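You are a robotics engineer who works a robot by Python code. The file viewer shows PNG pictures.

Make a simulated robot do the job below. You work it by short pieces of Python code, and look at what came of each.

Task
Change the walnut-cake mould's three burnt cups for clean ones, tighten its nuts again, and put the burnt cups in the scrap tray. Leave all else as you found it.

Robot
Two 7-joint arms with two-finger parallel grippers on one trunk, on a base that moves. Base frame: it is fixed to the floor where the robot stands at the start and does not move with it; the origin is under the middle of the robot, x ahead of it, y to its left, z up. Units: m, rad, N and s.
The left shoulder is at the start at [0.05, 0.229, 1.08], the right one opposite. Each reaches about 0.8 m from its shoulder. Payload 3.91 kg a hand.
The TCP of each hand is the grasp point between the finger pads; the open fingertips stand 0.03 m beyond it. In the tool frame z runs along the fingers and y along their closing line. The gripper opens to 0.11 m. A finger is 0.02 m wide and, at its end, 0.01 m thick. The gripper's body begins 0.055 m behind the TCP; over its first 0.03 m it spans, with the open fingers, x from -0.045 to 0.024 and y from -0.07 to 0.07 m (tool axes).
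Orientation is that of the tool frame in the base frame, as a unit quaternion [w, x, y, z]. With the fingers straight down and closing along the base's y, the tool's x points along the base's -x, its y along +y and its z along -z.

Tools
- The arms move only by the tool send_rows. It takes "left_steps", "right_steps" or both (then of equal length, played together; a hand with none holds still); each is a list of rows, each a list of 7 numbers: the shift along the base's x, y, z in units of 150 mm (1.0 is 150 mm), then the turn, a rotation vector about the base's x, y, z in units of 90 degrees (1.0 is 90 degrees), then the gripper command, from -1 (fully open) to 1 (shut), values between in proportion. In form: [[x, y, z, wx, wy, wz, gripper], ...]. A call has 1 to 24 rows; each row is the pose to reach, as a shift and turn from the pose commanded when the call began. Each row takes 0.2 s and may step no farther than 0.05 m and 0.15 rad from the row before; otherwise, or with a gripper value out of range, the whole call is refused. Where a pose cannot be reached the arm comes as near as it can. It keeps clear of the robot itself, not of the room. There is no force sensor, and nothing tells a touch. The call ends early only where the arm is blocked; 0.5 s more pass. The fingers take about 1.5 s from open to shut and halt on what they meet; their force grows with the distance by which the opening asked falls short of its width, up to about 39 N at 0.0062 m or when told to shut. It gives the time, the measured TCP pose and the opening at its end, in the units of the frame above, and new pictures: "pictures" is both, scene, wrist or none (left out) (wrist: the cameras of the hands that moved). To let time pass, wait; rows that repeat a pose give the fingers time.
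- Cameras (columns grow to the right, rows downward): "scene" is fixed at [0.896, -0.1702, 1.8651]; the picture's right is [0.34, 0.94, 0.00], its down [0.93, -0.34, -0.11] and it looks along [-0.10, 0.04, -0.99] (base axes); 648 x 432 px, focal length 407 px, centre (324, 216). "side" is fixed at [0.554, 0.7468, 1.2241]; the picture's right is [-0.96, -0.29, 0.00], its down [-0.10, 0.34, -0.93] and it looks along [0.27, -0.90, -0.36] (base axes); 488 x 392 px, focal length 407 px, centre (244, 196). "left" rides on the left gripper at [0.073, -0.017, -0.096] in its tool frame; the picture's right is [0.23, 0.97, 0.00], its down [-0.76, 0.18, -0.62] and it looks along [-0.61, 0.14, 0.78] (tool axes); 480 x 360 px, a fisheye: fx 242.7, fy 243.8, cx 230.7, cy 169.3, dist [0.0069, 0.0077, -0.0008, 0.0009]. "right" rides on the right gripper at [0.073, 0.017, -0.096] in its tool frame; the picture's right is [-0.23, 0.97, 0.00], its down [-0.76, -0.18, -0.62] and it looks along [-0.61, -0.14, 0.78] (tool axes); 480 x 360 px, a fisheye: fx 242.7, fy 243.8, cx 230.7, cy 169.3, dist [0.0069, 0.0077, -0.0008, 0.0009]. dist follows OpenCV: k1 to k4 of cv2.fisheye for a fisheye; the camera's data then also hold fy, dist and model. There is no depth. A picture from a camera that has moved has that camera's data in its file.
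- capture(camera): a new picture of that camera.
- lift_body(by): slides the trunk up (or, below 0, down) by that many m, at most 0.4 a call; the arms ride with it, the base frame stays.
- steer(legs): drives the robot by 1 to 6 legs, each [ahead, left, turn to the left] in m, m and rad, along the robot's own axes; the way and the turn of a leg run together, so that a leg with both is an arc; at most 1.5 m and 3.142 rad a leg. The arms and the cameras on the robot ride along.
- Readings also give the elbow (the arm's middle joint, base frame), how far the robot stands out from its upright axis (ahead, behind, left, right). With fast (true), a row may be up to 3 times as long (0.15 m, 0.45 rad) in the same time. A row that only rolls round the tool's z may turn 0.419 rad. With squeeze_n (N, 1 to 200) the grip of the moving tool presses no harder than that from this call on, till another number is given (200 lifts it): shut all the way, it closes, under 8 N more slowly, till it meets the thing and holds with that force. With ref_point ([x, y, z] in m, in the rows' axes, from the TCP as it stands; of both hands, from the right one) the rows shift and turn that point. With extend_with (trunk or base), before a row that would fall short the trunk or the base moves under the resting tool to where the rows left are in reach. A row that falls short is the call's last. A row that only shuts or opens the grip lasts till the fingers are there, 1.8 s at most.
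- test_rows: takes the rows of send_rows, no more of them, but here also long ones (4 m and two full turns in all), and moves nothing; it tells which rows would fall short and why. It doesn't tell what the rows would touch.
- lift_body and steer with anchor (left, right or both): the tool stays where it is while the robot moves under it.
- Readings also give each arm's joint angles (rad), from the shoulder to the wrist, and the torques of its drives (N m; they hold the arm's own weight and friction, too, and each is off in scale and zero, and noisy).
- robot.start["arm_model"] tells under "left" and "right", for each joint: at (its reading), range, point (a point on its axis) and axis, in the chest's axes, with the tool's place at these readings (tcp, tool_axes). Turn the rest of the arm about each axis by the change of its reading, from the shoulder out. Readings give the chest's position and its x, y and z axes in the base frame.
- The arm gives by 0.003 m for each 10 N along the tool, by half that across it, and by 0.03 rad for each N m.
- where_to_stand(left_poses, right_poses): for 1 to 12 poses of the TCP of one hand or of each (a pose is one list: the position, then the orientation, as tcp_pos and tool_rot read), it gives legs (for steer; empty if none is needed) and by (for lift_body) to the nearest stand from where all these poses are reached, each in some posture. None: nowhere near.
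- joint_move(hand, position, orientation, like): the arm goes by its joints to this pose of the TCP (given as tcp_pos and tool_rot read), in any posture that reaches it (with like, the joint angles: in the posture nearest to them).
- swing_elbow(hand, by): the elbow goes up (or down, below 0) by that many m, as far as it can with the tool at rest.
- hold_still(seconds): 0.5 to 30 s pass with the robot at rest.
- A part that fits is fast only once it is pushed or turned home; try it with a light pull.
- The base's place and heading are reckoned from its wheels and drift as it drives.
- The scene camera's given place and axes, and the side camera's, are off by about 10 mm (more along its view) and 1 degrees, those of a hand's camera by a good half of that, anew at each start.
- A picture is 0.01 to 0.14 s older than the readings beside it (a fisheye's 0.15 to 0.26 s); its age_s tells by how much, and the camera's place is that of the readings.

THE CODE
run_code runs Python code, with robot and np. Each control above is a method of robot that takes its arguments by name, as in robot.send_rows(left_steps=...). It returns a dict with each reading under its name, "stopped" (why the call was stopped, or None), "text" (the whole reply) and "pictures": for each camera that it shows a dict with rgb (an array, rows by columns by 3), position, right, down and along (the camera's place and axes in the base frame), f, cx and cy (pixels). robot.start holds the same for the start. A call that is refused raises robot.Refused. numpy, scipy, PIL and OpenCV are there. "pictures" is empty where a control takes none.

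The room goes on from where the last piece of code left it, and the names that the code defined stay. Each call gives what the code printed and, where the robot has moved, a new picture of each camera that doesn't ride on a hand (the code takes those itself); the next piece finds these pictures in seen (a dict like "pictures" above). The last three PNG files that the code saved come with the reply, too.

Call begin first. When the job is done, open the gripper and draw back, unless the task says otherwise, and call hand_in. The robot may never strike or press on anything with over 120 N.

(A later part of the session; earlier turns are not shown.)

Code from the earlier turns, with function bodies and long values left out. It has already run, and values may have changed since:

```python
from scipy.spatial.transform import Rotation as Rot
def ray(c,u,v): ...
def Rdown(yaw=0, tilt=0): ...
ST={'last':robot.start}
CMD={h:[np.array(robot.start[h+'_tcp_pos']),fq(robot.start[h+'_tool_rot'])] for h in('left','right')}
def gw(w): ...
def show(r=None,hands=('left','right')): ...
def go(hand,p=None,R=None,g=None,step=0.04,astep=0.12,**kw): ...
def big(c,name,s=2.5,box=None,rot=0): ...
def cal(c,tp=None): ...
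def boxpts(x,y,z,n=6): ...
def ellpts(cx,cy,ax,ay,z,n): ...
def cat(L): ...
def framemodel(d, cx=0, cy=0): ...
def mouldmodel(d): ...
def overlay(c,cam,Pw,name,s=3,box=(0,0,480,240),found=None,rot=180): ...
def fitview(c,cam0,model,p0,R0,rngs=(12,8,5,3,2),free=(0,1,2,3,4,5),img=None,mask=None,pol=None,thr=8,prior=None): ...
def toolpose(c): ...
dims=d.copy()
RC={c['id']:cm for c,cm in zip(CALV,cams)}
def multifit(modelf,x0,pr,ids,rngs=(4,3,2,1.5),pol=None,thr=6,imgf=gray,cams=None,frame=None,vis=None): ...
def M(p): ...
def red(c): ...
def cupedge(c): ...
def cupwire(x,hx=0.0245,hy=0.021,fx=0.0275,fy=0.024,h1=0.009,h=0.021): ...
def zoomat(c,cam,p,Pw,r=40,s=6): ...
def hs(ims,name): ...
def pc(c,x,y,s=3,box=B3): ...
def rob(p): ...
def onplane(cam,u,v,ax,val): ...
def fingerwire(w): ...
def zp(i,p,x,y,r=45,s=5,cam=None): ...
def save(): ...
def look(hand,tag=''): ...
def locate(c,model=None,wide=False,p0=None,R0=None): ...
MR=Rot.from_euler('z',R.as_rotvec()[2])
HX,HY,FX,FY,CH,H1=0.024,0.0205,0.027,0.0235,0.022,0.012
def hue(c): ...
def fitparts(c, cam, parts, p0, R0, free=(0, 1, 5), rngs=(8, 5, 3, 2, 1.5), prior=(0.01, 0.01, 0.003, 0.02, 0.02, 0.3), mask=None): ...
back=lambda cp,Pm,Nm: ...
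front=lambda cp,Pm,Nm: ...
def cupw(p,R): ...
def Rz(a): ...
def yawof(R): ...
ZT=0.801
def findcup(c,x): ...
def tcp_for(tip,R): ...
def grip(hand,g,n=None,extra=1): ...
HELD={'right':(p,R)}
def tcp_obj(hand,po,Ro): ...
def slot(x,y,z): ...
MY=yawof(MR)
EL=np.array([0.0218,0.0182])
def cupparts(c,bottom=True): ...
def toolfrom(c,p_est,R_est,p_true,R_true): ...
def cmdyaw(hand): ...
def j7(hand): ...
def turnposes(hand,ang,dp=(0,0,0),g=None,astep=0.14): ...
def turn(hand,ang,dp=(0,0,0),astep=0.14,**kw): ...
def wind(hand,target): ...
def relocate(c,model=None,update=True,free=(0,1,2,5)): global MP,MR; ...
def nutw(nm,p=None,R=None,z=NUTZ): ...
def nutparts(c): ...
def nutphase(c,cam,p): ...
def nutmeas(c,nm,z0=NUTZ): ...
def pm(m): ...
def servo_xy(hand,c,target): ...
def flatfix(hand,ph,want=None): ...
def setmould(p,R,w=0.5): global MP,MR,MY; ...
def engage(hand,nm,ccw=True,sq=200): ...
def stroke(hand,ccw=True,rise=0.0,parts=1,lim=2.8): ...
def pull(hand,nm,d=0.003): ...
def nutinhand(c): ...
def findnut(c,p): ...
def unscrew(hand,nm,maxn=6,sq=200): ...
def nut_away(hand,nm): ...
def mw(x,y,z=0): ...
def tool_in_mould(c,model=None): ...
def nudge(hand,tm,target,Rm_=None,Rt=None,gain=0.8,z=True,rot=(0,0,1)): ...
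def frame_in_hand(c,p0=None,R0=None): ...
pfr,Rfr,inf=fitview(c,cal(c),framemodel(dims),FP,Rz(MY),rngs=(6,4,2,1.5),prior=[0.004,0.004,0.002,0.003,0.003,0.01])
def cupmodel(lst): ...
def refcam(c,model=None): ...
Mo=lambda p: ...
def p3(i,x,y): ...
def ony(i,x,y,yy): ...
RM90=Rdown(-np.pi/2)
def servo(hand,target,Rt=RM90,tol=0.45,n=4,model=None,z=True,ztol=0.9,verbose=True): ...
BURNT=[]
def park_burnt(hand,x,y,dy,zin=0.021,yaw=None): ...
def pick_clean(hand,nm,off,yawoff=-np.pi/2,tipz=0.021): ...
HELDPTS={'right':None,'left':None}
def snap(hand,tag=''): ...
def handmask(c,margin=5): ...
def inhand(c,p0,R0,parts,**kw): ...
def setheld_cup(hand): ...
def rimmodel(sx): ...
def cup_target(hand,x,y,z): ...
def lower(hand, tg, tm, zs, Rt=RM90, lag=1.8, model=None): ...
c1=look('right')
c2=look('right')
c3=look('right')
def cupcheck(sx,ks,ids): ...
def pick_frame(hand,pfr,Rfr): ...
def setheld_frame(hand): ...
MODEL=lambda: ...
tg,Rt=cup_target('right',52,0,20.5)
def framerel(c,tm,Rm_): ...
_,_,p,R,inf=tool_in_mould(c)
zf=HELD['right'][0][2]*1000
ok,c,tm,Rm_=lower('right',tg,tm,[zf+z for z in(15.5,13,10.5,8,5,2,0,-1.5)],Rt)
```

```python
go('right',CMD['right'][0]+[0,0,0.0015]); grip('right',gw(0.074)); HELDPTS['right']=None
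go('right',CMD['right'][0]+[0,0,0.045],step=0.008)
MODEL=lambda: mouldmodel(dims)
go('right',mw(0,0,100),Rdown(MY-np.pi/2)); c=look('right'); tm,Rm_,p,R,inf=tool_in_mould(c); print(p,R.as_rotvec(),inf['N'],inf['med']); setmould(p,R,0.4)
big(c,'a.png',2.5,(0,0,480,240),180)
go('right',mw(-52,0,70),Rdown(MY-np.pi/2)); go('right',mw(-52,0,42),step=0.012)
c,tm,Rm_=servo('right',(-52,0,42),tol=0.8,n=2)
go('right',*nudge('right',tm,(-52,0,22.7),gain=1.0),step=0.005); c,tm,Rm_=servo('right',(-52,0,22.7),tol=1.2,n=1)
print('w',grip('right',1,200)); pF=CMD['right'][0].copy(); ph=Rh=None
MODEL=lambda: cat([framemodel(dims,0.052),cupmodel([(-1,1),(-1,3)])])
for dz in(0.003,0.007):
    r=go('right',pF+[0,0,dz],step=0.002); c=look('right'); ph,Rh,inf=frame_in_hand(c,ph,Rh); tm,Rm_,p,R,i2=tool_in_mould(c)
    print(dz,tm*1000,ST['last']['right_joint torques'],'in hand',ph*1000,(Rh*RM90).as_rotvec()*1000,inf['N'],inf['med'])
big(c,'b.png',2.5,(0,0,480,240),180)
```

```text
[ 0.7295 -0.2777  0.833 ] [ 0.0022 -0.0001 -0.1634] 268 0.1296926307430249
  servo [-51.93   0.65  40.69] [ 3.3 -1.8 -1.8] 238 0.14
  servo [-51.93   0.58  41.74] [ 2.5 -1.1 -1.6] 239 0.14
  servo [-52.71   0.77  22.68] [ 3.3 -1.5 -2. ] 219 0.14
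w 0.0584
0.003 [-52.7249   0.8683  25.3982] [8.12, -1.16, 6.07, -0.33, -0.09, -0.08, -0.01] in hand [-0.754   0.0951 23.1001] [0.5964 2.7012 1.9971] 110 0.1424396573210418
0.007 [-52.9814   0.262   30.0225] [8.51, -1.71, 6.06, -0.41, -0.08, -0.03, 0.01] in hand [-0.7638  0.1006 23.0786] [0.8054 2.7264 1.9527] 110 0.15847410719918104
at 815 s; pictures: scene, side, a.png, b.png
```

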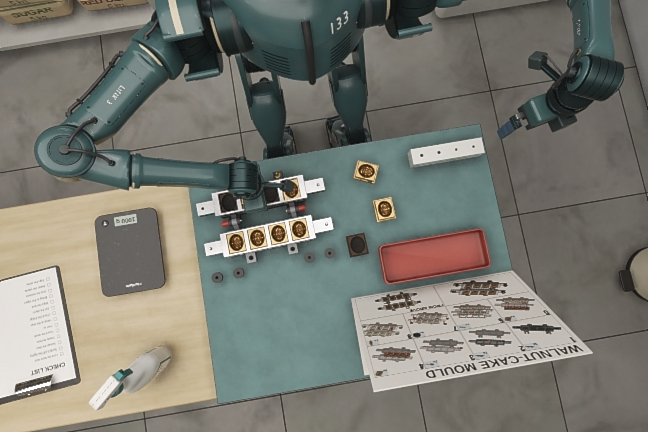

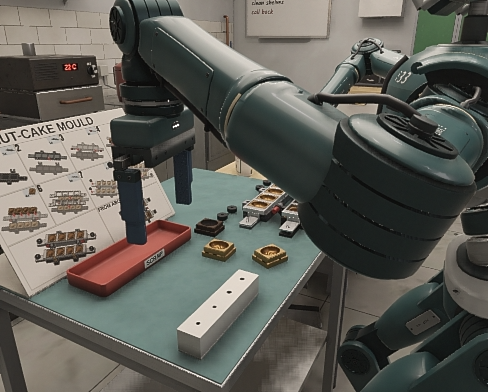

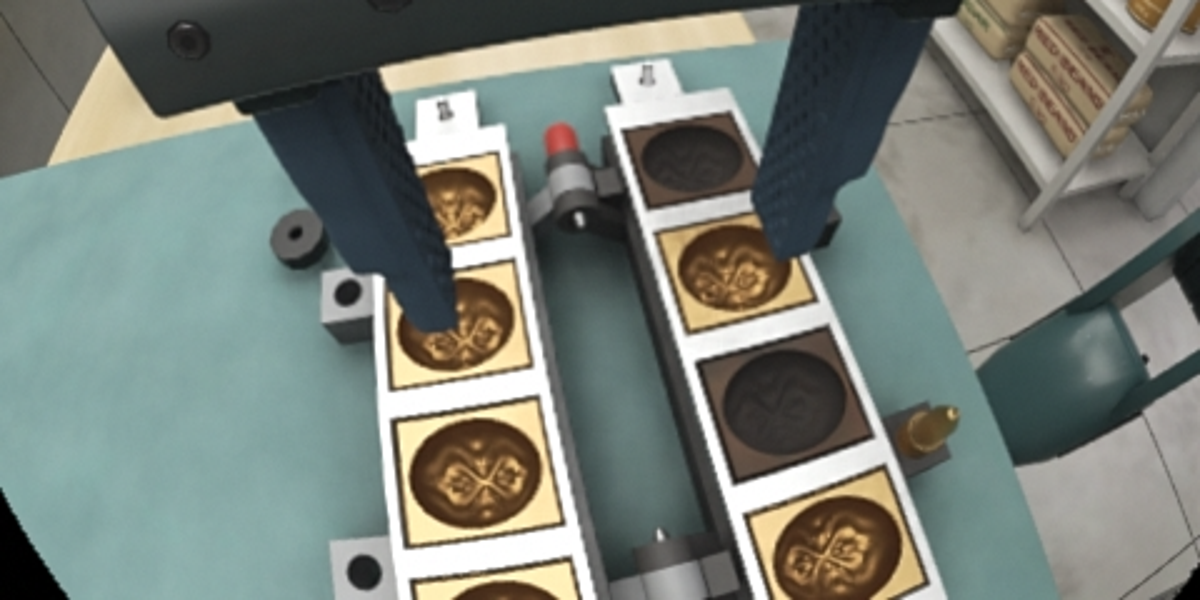

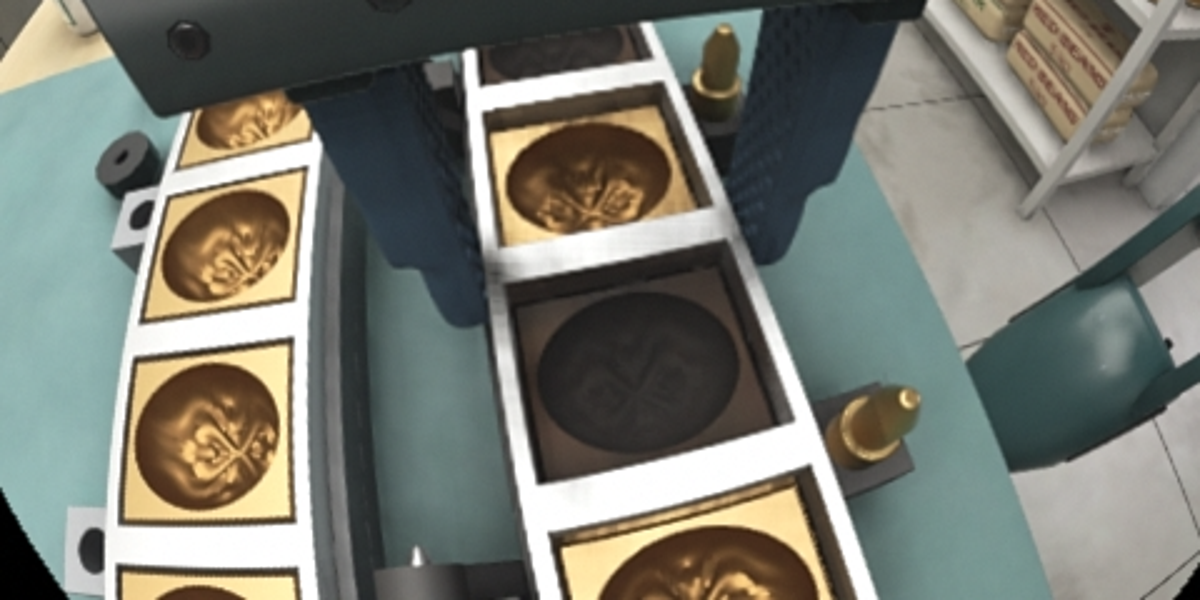

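```python
for dz in(0.012,0.02):
    r=go('right',pF+[0,0,dz],step=0.003); print(dz,(np.array(r['right_tcp_pos'])-pF)*1000,r['right_joint torques'])
go('right',pF+[0,0,0.065],step=0.008); c=look('right'); ph,Rh,inf=frame_in_hand(c,ph,Rh); print('in hand',ph*1000,(Rh*RM90).as_rotvec()*1000,inf['N'],inf['med'])
assert abs(ph[2]-0.023)<0.002
FP=slot(200,0,0.8248); pt=FP+[0,0,ph[2]]
go('right',[pt[0],pt[1],pF[2]+0.065],step=0.02); go('right',pt+[0,0,0.006],step=0.01)
for dz in(0.002,-0.001):
    r=go('right',pt+[0,0,dz],step=0.002); print(dz,(np.array(r['right_tcp_pos'])-pt)*1000,r['right_joint torques'])
grip('right',gw(0.074)); go('right',pt+[0,0,0.04],step=0.01); c=look('right')
pfr,Rfr,inf=fitview(c,cal(c),framemodel(dims),FP,Rz(MY),rngs=(6,4,2,1.5),prior=[0.004,0.004,0.002,0.003,0.003,0.01]); print(pfr,Rfr.as_rotvec(),inf['N'],inf['med'])
go('right',CMD['right'][0]+[0,0,0.03])
go('right',mw(-30,-70,62),Rdown(MY-np.pi/2),gw(0.09)); c1=look('right'); refcam(c1)
go('right',mw(-25,-75,62),Rdown(MY-np.pi)); c2=look('right'); refcam(c2)
go('right',mw(-20,-70,62),Rdown(MY-1.5*np.pi)); c3=look('right'); refcam(c3); show(hands=['right'])
q=mw(-20,-80,-5)
hs([zoomat(c,RC[c['id']],q,q[None],45,5) for c in(c1,c2,c3)],'a.png'); big(c3,'b.png',3,(0,0,480,240),180)
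```

```text
0.012 [-0.0348  1.1371 10.8259] [8.48, -0.7, 6.15, -0.33, -0.01, -0.01, -0.06]
0.02 [-1.4348  1.9371 19.0259] [8.65, -0.43, 6.16, -0.56, 0.0, 0.02, -0.09]
in hand [-0.8281  0.1158 23.1187] [0.3707 3.2013 1.6335] 111 0.18079518740958378
0.002 [0.8243 1.0887 1.3813] [13.25, -0.37, 6.14, -3.08, -0.09, -0.09, 0.0]
-0.001 [-0.3757  1.9887  0.1813] [12.29, 0.91, 5.11, -2.38, 0.02, 0.2, 0.07]
[ 0.9262 -0.309   0.8247] [ 0.0004  0.0001 -0.1634] 166 0.14067354309511054
right [ 0.6981 -0.3429  0.8934] [ 0.001 -0.649  0.761  0.002] w 0.0896 q [1.962, 1.047, -2.15, 2.162, -1.538, 1.267, 2.625] tq [7.07, -2.52, 6.19, -1.04, -0.07, -0.04, -0.07]
stopped None clock 837.7
at 838 s; pictures: scene, side, a.png, b.png
```

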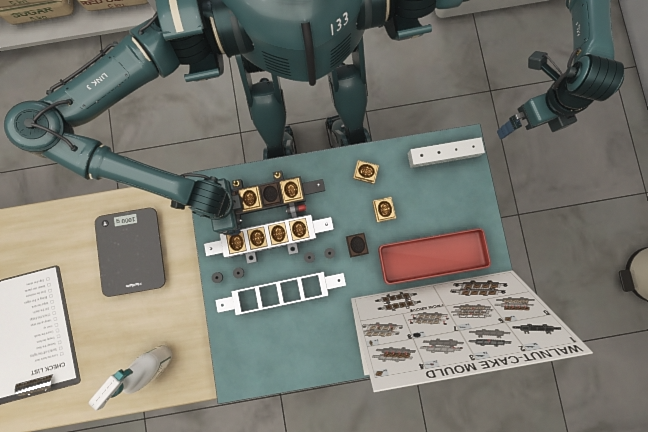

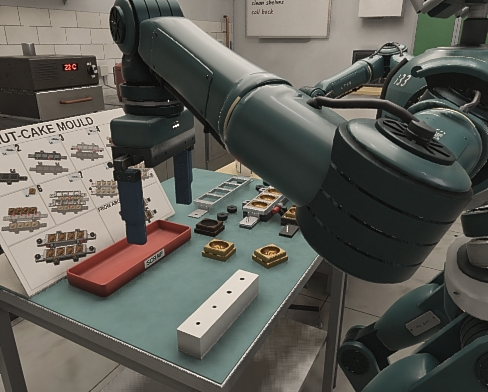

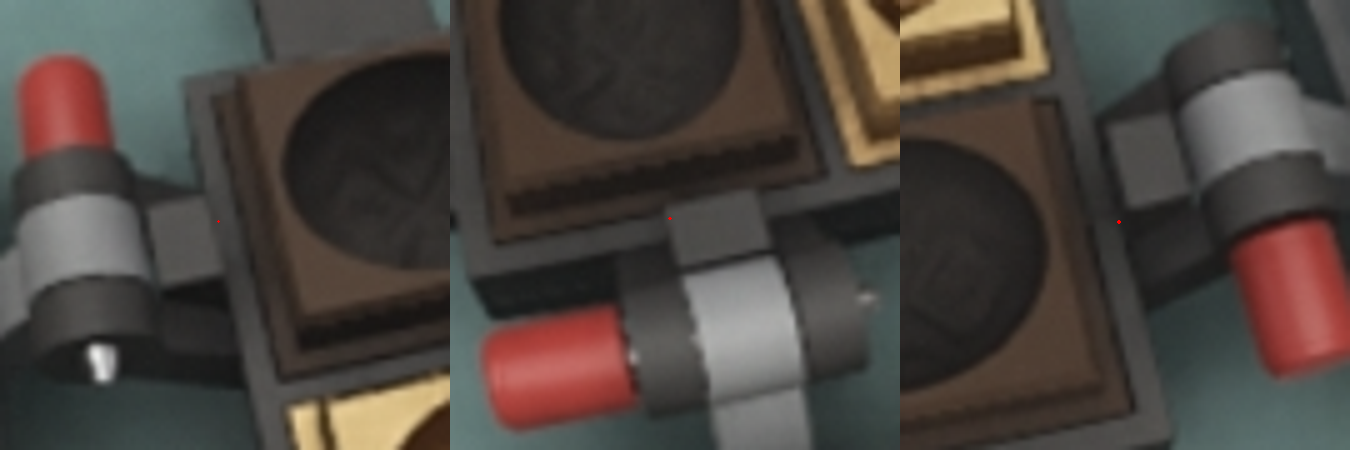

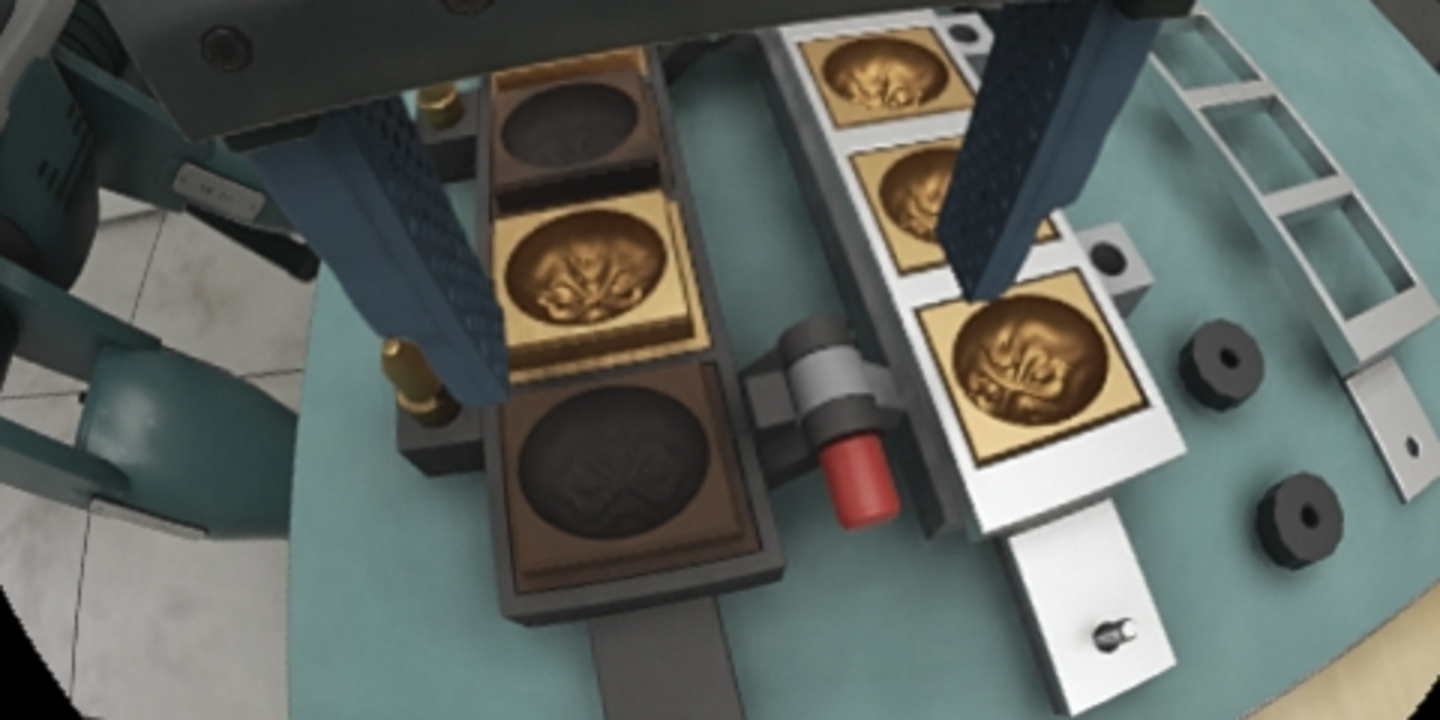

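```python
def onyz(c,x,y,yy):
    o,d=ray(*zp(c['id'],q,x,y)); o=M(o); d=MR.inv().apply(d); return np.round((o+d*(yy-o[1])/d[1])*1000,1)
print('outer arm',onyz(c3,333,250,-0.091),onyz(c3,240,282,-0.091))
print('inner arm',onyz(c1,160,345,-0.059),onyz(c1,235,345,-0.059),onyz(c3,268,75,-0.059),onyz(c3,205,113,-0.059))
def enh(c,p,r=45,s=8,pts=None):
    c2=dict(c); c2['rgb']=np.clip(c['rgb'].astype(float)*2.6,0,255).astype(np.uint8); return zoomat(c2,RC[c['id']],p,pts,r,s)
pts=np.array([mw(x,y,z) for y in(-91,-82) for x,z in((-9,-4),(-11.5,-7),(-14,-9.5),(-16.5,-12),(-19,-15))])
hs([enh(c,q,32,7,pts) for c in(c1,c2,c3)],'a.png')
```

```text
outer arm [ -7.6 -91.    4.8] [-19.9 -91.    0.6]
inner arm [ -8.5 -59.    3.9] [-18.3 -59.   -1.4] [ -7.4 -59.   -5.3] [-17.  -59.  -13.5]
at 838 s; pictures: a.png
```

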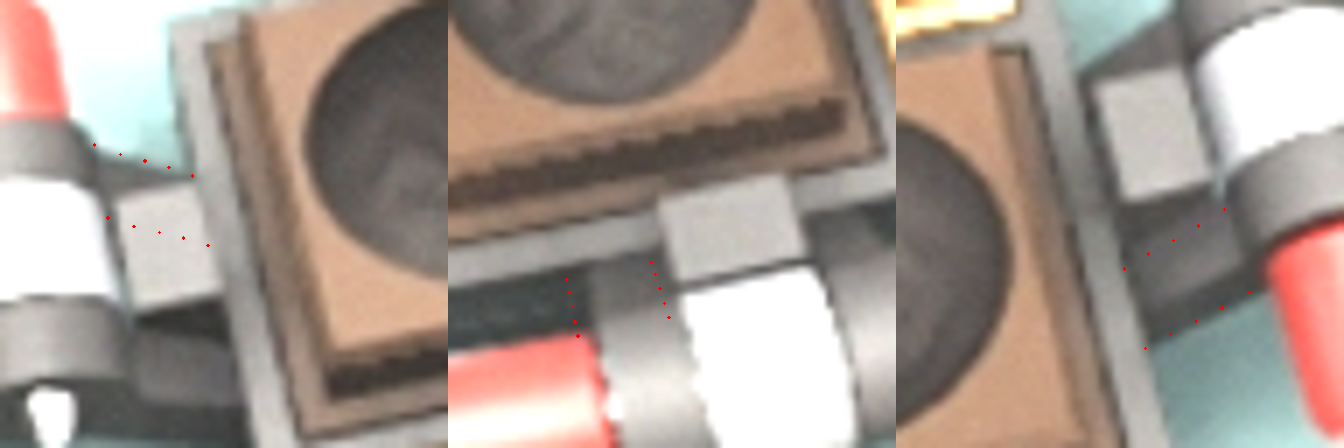

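```python
def take_burnt(hand,x,y):
    go(hand,mw(x,y,62),Rdown(MY-np.pi/2),gw(0.057)); go(hand,mw(x,y,36),step=0.012)
    c,tm,Rm_=servo(hand,(x,y,36),tol=0.7)
    go(hand,CMD[hand][0]+[0,0,0.0212-tm[2]],step=0.004); c=look(hand); tm,Rm_,p,R,inf=tool_in_mould(c); print(tm*1000,ST['last'][hand+'_joint torques'])
    assert abs(tm[2]-0.0212)<0.0015
    print('w',grip(hand,1,35)); pC=CMD[hand][0].copy(); z0=tm[2]
    for dz in(0.003,0.007,0.013):
        r=go(hand,pC+[0,0,dz],step=0.002); c=look(hand); tm,Rm_,p,R,inf=tool_in_mould(c); print(dz,tm*1000,ST['last'][hand+'_joint torques'],r[hand+'_width'])
        assert tm[2]-z0>dz-0.0022
    return c,z0
go('right',mw(-30,-30,70),Rdown(MY-np.pi))
c,z0=take_burnt('right',-52,27); big(c,'a.png',2.5,(0,0,480,240),180)
c=park_burnt('right',45,232,0,z0); big(c,'b.png',2.5,(0,0,480,240),180)
```

```text
servo [-53.45  29.89  35.38] [7.2 4.5 5.2] 166 0.14
  servo [-52.83  27.56  35.55] [ 7.2  4.3 -2.8] 164 0.12
  servo [-52.02  26.43  35.61] [ 6.8  4.7 -3.3] 165 0.14
[-51.4434  26.2563  21.4692] [8.51, 0.15, 5.86, -0.03, -0.08, -0.07, -0.02]
w 0.0494
0.003 [-51.7402  26.1498  23.8791] [8.39, -0.63, 6.19, -0.24, -0.12, -0.06, 0.0] 0.0494
0.007 [-51.5126  25.9689  27.9628] [9.35, 0.29, 6.88, -1.6, -0.53, -0.05, -0.08] 0.0494
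0.013 [-52.0362  26.0423  35.5286] [8.07, -1.12, 6.15, -0.37, -0.07, -0.08, -0.03] 0.0494
down [-1.288   0.434  -0.3692] [9.11, -0.18, 5.56, -1.91, -0.19, -0.21, -0.07] 0.0494
at 862 s; pictures: scene, side, a.png, b.png
```

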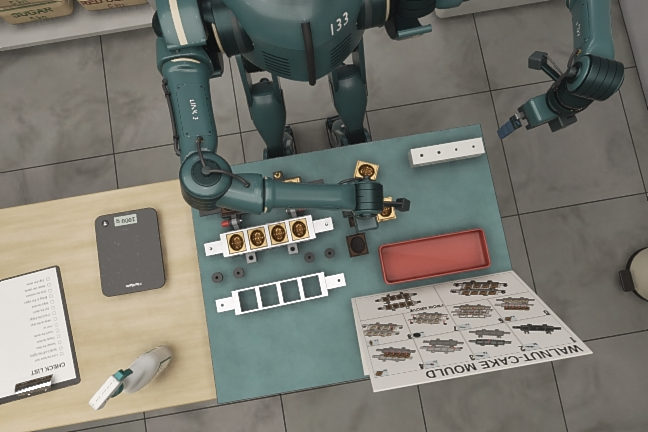

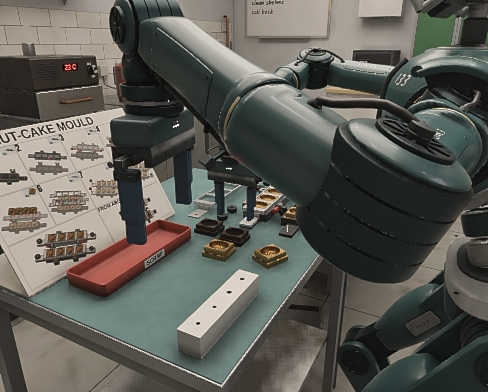

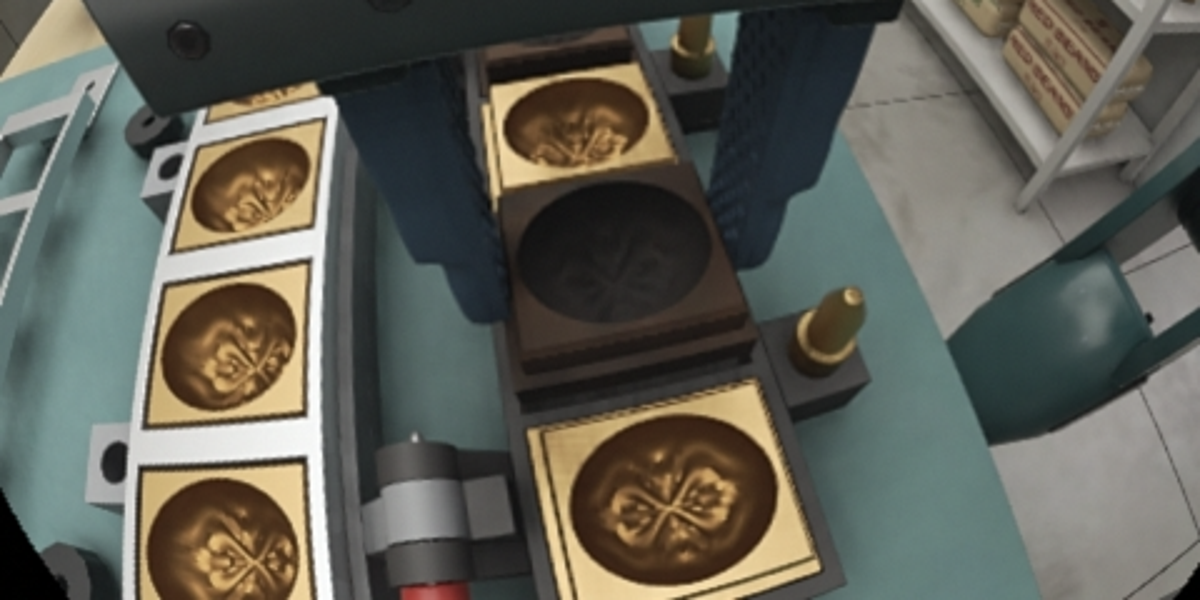

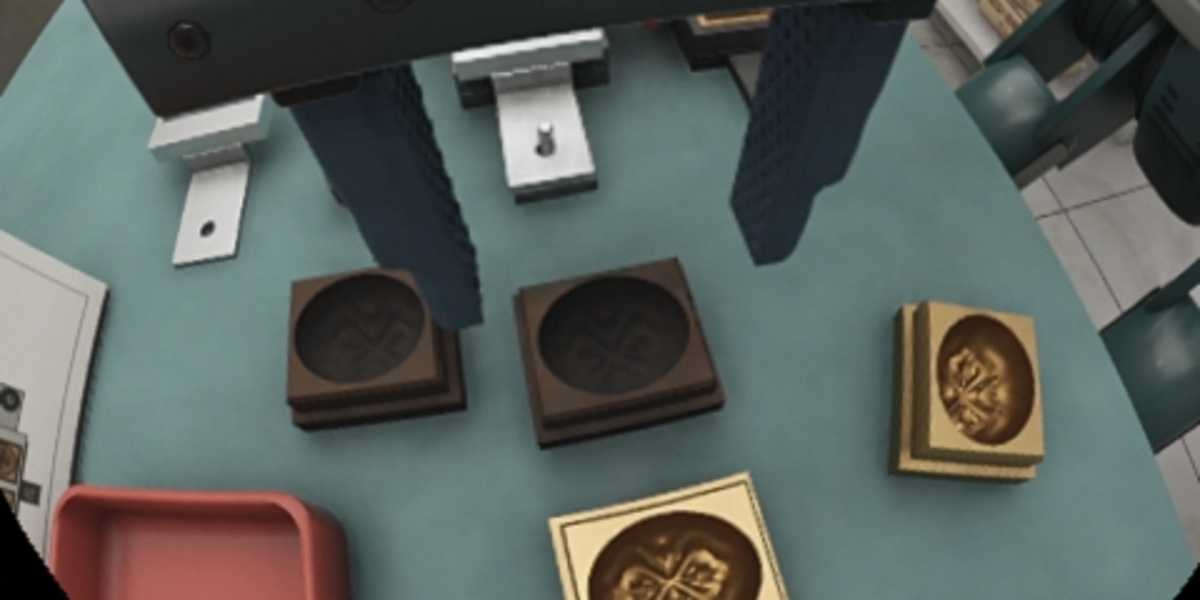

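```python
go('right',CMD['right'][0]+[0,0,0.02])
c=pick_clean('right','A',0.0); setheld_cup('right')
def insert_cup(hand,x,y):
    tg,Rt=cup_target(hand,x,y,13.5); print(tg)
    p0=CMD[hand][0]; go(hand,[p0[0],p0[1],0.908])
    go(hand,mw(tg[0],tg[1],75),MR*Rt,step=0.025); go(hand,mw(*tg)+[0,0,0.012],step=0.01)
    c,tm,Rm_=servo(hand,tg+[0,0,12],Rt,tol=1.0,n=2)
    go(hand,CMD[hand][0]+[0,0,-0.012],step=0.003)
    c,tm,Rm_=servo(hand,tg,Rt,tol=0.5,n=5)
    p,R,inf=inhand(c,*HELD[hand],cupparts(c),free=range(6),prior=(0.002,0.001,0.002,0.004,0.01,0.005),rngs=(4,2,1.5)); pc_=(Rm_.apply(p)+tm)*1000; print('cup over pocket',pc_,(Rm_*R).as_rotvec()*1000)
    if np.abs(pc_[:2]-[x,y]).max()>1.0: return False,c
    zf=HELD[hand][0][2]*1000
    ok,c,tm,Rm_=lower(hand,tg,tm,[zf+z for z in(10,7,4,1.3,-0.7,-2)],Rt)
    p,R,inf=inhand(c,*HELD[hand],cupparts(c),free=range(6),prior=(0.002,0.001,0.002,0.004,0.01,0.005),rngs=(4,2,1.5)); pc_=(Rm_.apply(p)+tm)*1000; print('cup in mould',pc_,(Rm_*R).as_rotvec()*1000)
    return abs(pc_[2])<1.0,c
assert 0.047<ST['last']['right_width']<0.052
ok,c=insert_cup('right',-52,27); print(ok); big(c,'a.png',3,(0,0,480,240),180)
```

```text
cup [0.714  0.0095 0.823  0.9466] 68 0.09
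at [ 0.2655  1.8415 -0.9672] [ 0.1579 -4.6595 -1.3938]
w 0.0496
in hand [ 0.  0. 21.] [-0.2604  0.1175 20.1989] [ 0.1795 -0.048  -0.1879] 59 0.09
[-52.121   27.2595  33.6989]
  servo [-54.18  29.57  45.18] [ 6.4 -2.7  4.8] 171 0.14
  servo [-52.65  27.23  46.  ] [ 5.8 -2.  -4.1] 167 0.13
  servo [-52.02  27.31  34.24] [ 6.3 -2.5 -4.4] 166 0.15
cup over pocket [-51.9234  27.0446  14.1557] [1.472  2.7852 4.617 ]
  z 30.2 [-51.58  27.32  28.53] [ 6.6 -3.6 -3. ] [8.66, 0.68, 6.18, -0.88, -0.4, 0.14, -0.12] 165
  z 27.2 [-51.68  27.39  25.98] [ 7.4 -2.4 -4.1] [8.63, -0.5, 6.11, -0.05, -0.13, -0.02, -0.05] 160
  z 24.2 [-51.69  27.42  23.58] [ 7.5 -2.4 -4.6] [8.57, 0.15, 6.21, 0.09, -0.07, -0.05, -0.04] 159
  z 21.5 [-51.72  27.4   20.85] [ 7.7 -2.1 -4. ] [8.56, -0.26, 6.21, -0.02, -0.12, -0.03, -0.06] 152
  z 19.5 [-52.48  27.36  20.14] [ 6.8  2.2 -4.2] [7.64, -0.05, 5.28, -0.04, -0.07, -0.06, -0.02] 150
  z 18.2 [-52.47  27.37  20.14] [ 6.9  2.3 -4.2] [7.16, -0.38, 4.78, -0.21, -0.11, -0.16, -0.02] 150
cup in mould [-52.279   27.0435   0.0721] [-7.2852 -2.0898  4.5521]
True
at 886 s; pictures: scene, side, a.png
```

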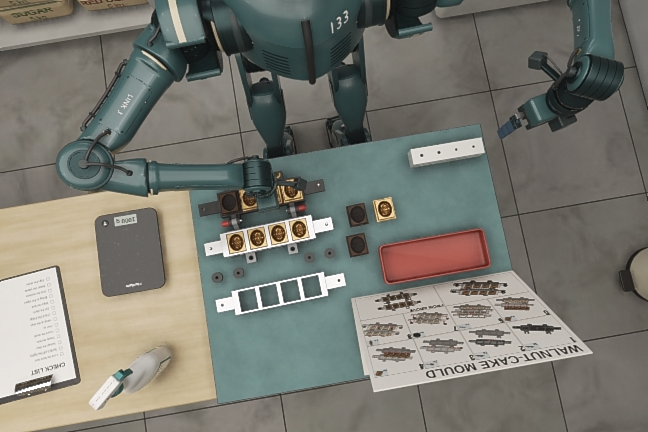

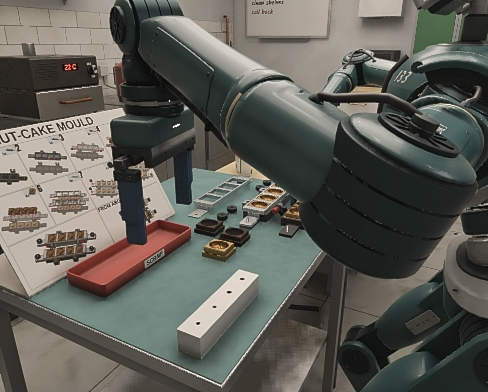

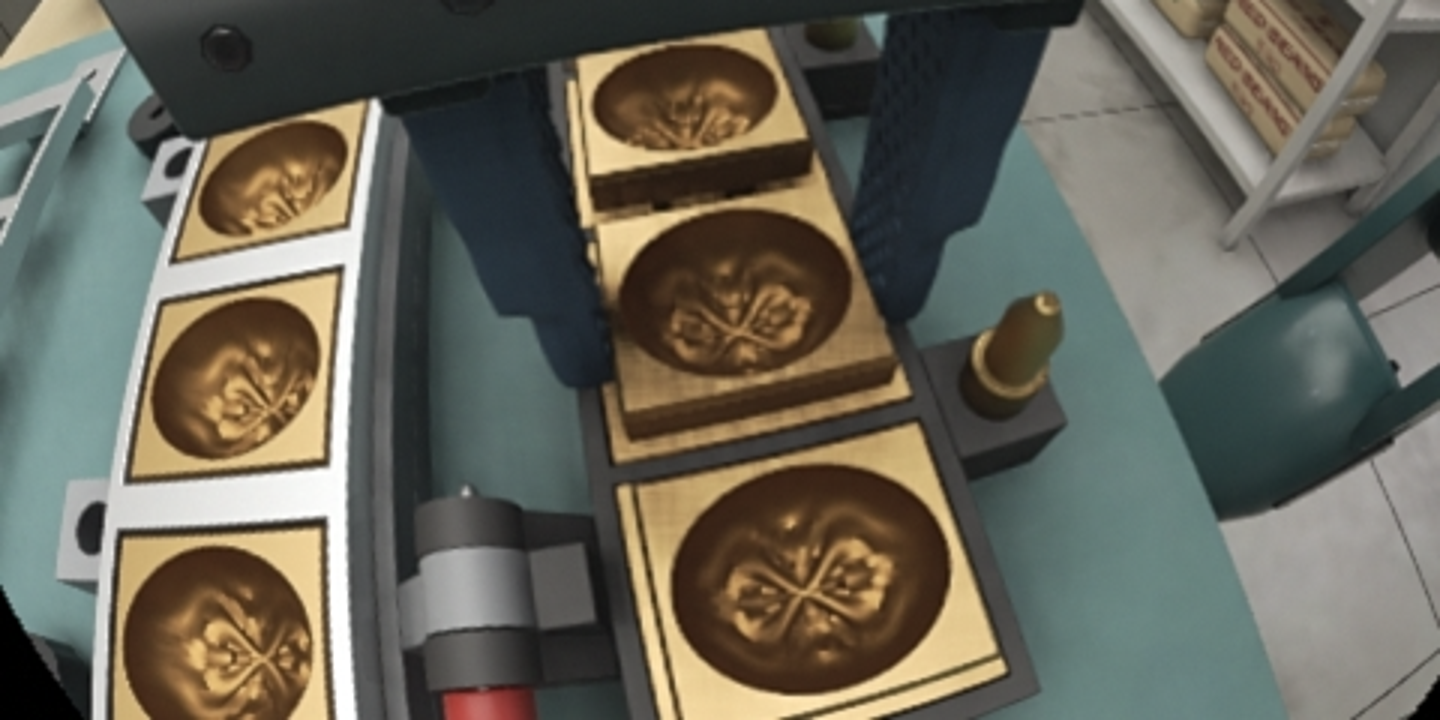

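```python
def release_cup(hand):
    go(hand,CMD[hand][0]+[0,0,0.0015]); grip(hand,gw(0.057)); HELDPTS[hand]=None
    go(hand,CMD[hand][0]+[0,0,0.015],step=0.004); go(hand,CMD[hand][0]+[0,0,0.03],step=0.01)
release_cup('right')
MODEL=lambda: cat([framemodel(dims,0.052),cupmodel([(-1,1),(-1,2),(-1,3),(1,0),(1,1)])])
c,z0=take_burnt('right',-52,-101); big(c,'a.png',2.5,(0,0,480,240),180)
def park_burnt(hand,x,y,dy,zin=0.021,zt=0.907):
    p0=CMD[hand][0].copy(); go(hand,[p0[0],p0[1],zt],step=0.012)
    pt=slot(x,y+dy,ZT+CH+zin); go(hand,[pt[0],pt[1],zt],step=0.025); go(hand,pt+[0,0,0.005],step=0.012); r=go(hand,pt+[0,0,-0.0015],step=0.002)
    print('down',(np.array(r[hand+'_tcp_pos'])-pt)*1000,r[hand+'_joint torques'],r[hand+'_width'])
    grip(hand,gw(0.062)); go(hand,pt+[0,0,0.045],step=0.012); c=look(hand); BURNT.append(np.append(slot(x,y,ZT+CH),MY)); return c
c=park_burnt('right',-45,265,-20,z0); big(c,'b.png',2.5,(0,0,480,240),180)
```

```text
servo [ -53.74 -100.13   35.32] [ 3.   1.4 -1. ] 125 0.15
  servo [ -51.85 -100.49   35.33] [ 4.4  2.3 -1.7] 128 0.15
[-51.7417 -99.8605  21.7804] [6.61, -1.35, 6.03, 0.37, -0.08, -0.06, -0.03]
w 0.0495
0.003 [ -51.9445 -100.1263   24.3915] [6.55, -2.4, 6.18, 0.12, -0.08, -0.1, -0.03] 0.0495
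0.007 [ -52.8102 -100.1097   28.2267] [6.39, -2.81, 6.22, 0.32, 0.05, -0.05, -0.09] 0.0495
0.013 [ -51.9817 -100.2297   34.6504] [6.52, -2.24, 6.17, 0.03, -0.08, -0.09, -0.02] 0.0495
down [-0.2378  1.4688  0.4196] [7.99, -0.1, 5.34, -1.47, -0.19, -0.23, -0.06] 0.0495
at 910 s; pictures: scene, side, a.png, b.png
```

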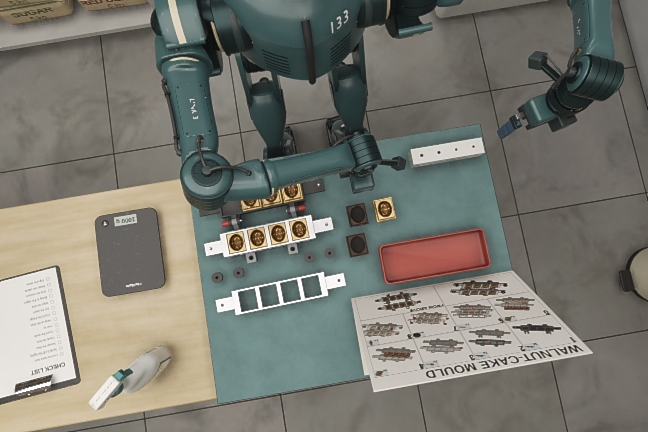

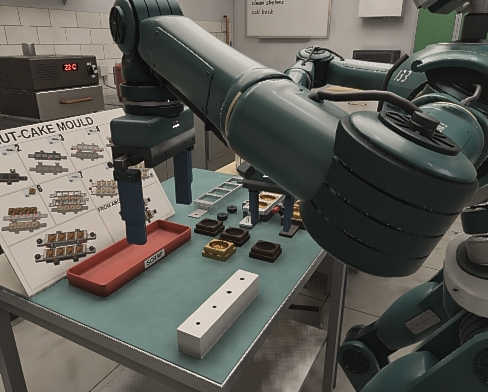

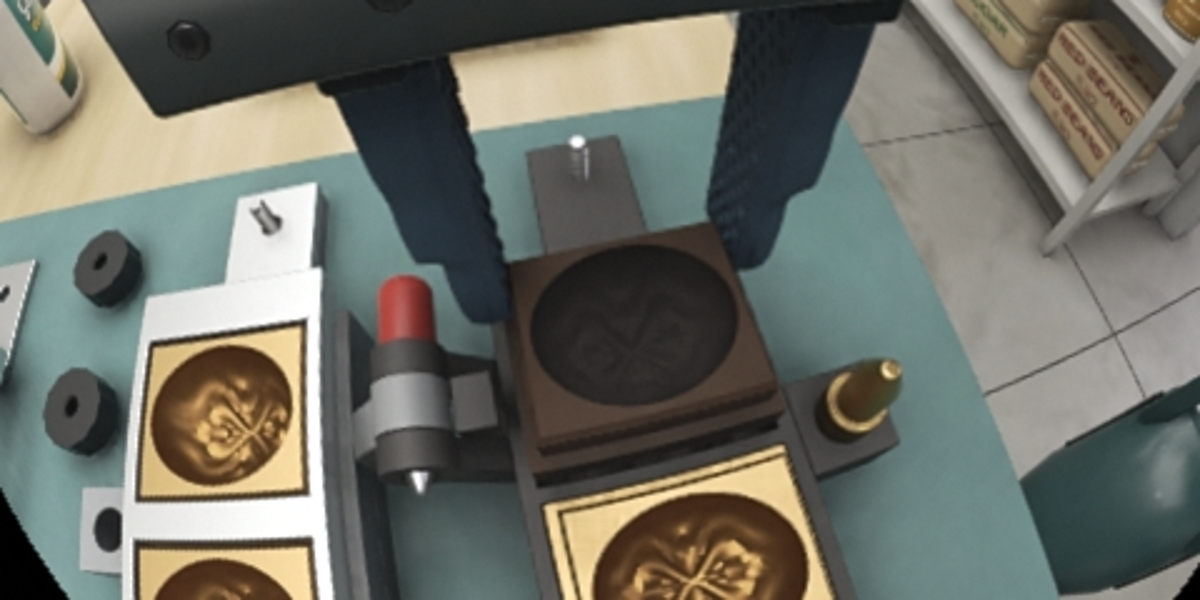

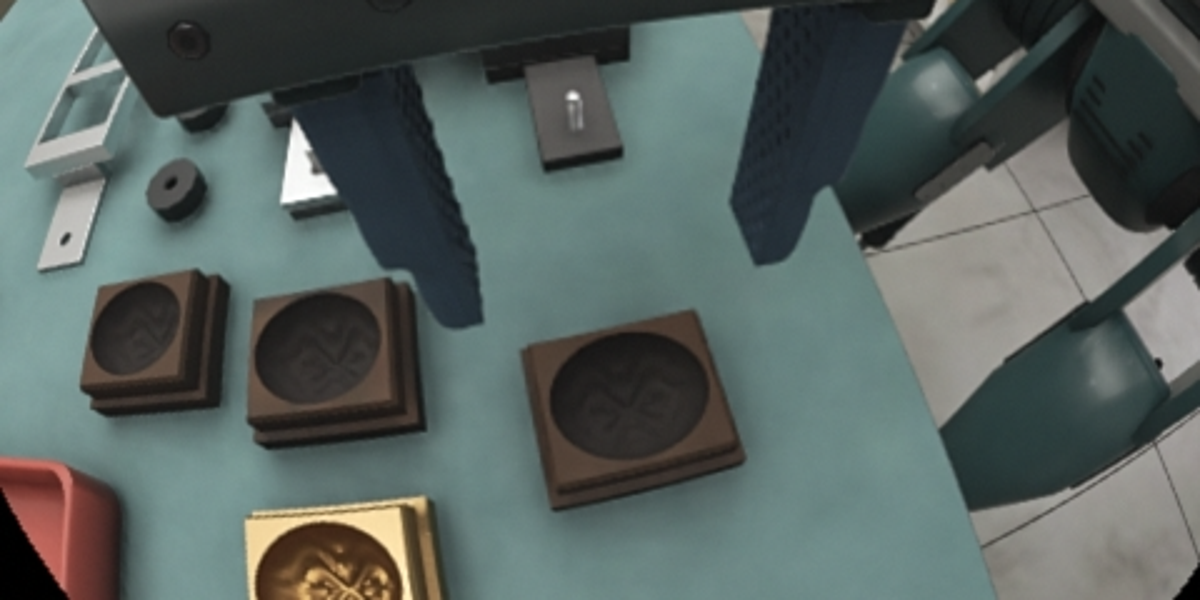

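```python
go('right',CMD['right'][0]+[0,0,0.015])
c=pick_clean('right','C',-0.020); setheld_cup('right')
assert 0.047<ST['last']['right_width']<0.052
ok,c=insert_cup('right',-52,-81); print(ok); big(c,'a.png',3,(0,0,480,240),180)
```

```text
cup [ 0.8233  0.0161  0.823  -0.1607] 68 0.09
at [-1.0681  0.3527 -0.2223] [-3.0889 -0.0158 -5.2088]
w 0.0493
in hand [20.  0. 21.] [20.9844  0.1555 20.3841] [ 0.1218  0.3677 -0.0761] 56 0.11
[ -52.1596 -101.9769   33.8918]
  servo [ -53.45 -100.65   45.06] [2.4 1.1 6.7] 126 0.15
  servo [ -52.52 -100.97   45.75] [ 3.3  2.3 -2.5] 125 0.16
  servo [ -52.69 -101.99   46.4 ] [ 3.7  2.3 -2.7] 125 0.17
  servo [ -52.07 -102.28   34.54] [ 3.8  1.8 -1.9] 124 0.15
cup over pocket [-51.9087 -81.3748  14.0939] [-1.8323 -1.6762  1.9173]
  z 30.4 [ -51.87 -101.76   30.12] [ 1.9  2.  -0.7] [6.49, -0.36, 6.02, -0.08, -0.27, 0.19, -0.07] 122
  z 27.4 [ -52.37 -101.65   27.29] [ 3.   1.2 -1.5] [6.89, -0.73, 6.29, 0.39, -0.09, -0.02, -0.05] 122
  z 24.4 [ -52.26 -101.63   24.51] [ 3.3  0.8 -1.5] [6.38, -1.4, 6.14, 0.41, -0.1, -0.01, -0.04] 122
  z 21.7 [ -52.19 -101.62   21.35] [ 3.8  1.7 -1.9] [6.61, -0.83, 6.21, 0.55, -0.09, -0.04, -0.04] 118
  z 19.7 [ -52.17 -101.64   20.85] [ 3.5  1.8 -1.8] [5.74, -0.95, 5.14, 0.38, -0.11, -0.22, -0.04] 120
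  z 18.4 [ -52.16 -101.6    20.85] [ 3.5  1.8 -2. ] [5.38, -1.4, 5.02, 0.1, -0.14, -0.27, 0.0] 119
cup in mould [-51.9984 -80.7158   0.4416] [-2.2434 -1.683   2.2049]
True
at 935 s; pictures: scene, side, a.png
```

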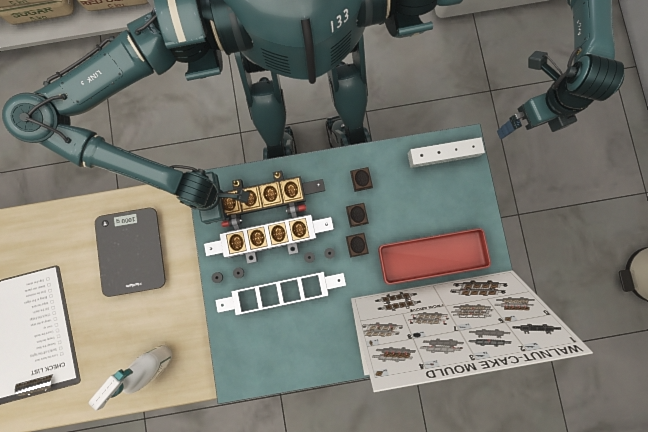

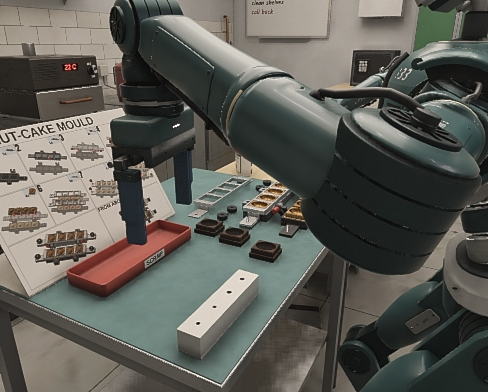

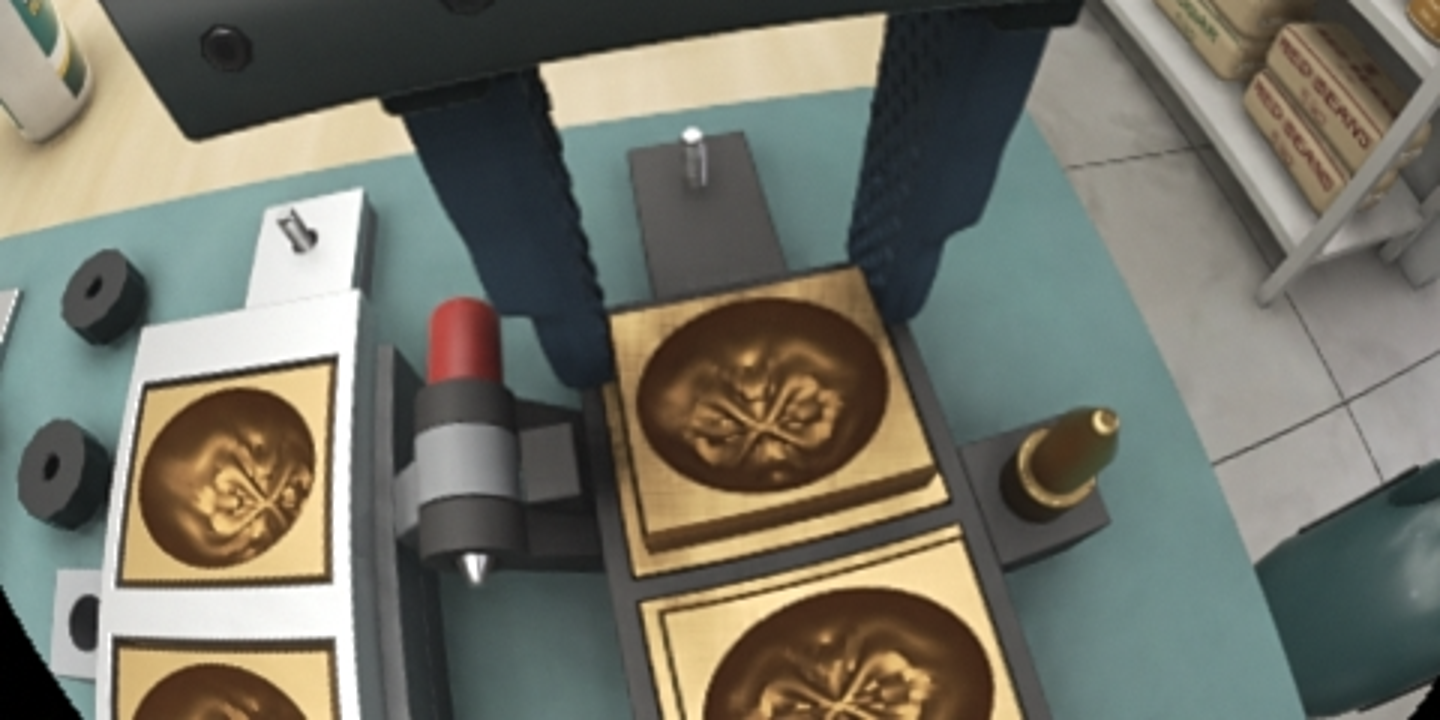

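```python
release_cup('right')
MODEL=lambda: cat([framemodel(dims,0.052),cupmodel([(-1,0),(-1,1),(-1,2),(-1,3),(1,0),(1,1),(1,2),(1,3)])])
go('right',mw(-40,-20,85),Rdown(MY-np.pi/2),gw(0.1)); c1=look('right'); refcam(c1)
go('right',mw(-20,0,85),Rdown(MY-0.2)); c2=look('right'); refcam(c2)
go('right',mw(-20,0,85),Rdown(MY-1.6));go('right',mw(-30,-10,85),Rdown(MY-np.pi)); c3=look('right'); refcam(c3)
cupcheck(-1,range(4),[c1['id'],c2['id'],c3['id']]); big(c3,'a.png',2.5,(0,0,480,240),180)
c=pick_frame('right',pfr,Rfr); setheld_frame('right')
MODEL=lambda: cat([framemodel(dims,0.052),cupmodel([(-1,0),(-1,1),(-1,2),(-1,3)])])
tg,Rt=cup_target('right',-52,0,20.5); print(tg)
go('right',CMD['right'][0]+[0,0,0.01])
go('right',mw(tg[0],tg[1],89),MR*Rt,step=0.02); go('right',mw(*tg)+[0,0,0.030],step=0.008)
c,tm,Rm_=servo('right',tg+[0,0,30],Rt,tol=1.0,n=2); print(framerel(c,tm,Rm_))
go('right',CMD['right'][0]+[0,0,-0.030],Rot.from_rotvec(MR.apply((Rt*Rm_.inv()).as_rotvec()*[0.6,0,0]))*CMD['right'][1],step=0.004)
c,tm,Rm_=servo('right',tg,Rt,tol=0.5,n=4); print(framerel(c,tm,Rm_))
big(c,'b.png',2.5,(0,0,480,240),180)
```

```text
cup -1 0 [ 0.03 -0.02 -0.12] 82 0.09
cup -1 1 [-0.07  0.08 -0.03] 96 0.12
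cup -1 2 [-0.11 -0.11  0.05] 96 0.1
cup -1 3 [0.03 0.04 0.11] 38 0.08
frame [ 0.9265 -0.3093  0.8247] -0.16238097703481358 146 0.17 rel [-0.6979  0.253  38.7737] [ 6.352  -4.4833  2.1513]
frame [ 0.9255 -0.3089  0.8252] -0.16223764007237487 129 0.2 rel [ 0.0971  0.7877 22.8112] [0.2851 6.5031 2.588 ]
w 0.0587
in hand [-0.8588  0.0955 22.8317] [ 8.2034 -1.3739 -2.0379] 111 0.22940757537565748
[-52.281    0.8278  43.3314]
  servo [-52.54   2.08  72.7 ] [ 0.7 -1.9  2.4] 184 0.14
  servo [-52.8    0.92  73.13] [ 0.8 -0.6  2.2] 180 0.14
(array([-52.5114,  -0.0638,  50.1901]), array([-0.1188,  1.1121, -1.9279]), 112, 0.21)
  servo [-53.54   1.73  42.96] [ 1.3 -0.7  2.3] 176 0.14
  servo [-52.51   0.41  43.62] [ 0.6 -0.9  2.6] 180 0.15
(array([-52.1983,  -0.5319,  20.7648]), array([-1.0499,  2.1465, -2.1467]), 112, 0.19)
at 969 s; pictures: scene, side, a.png, b.png
```

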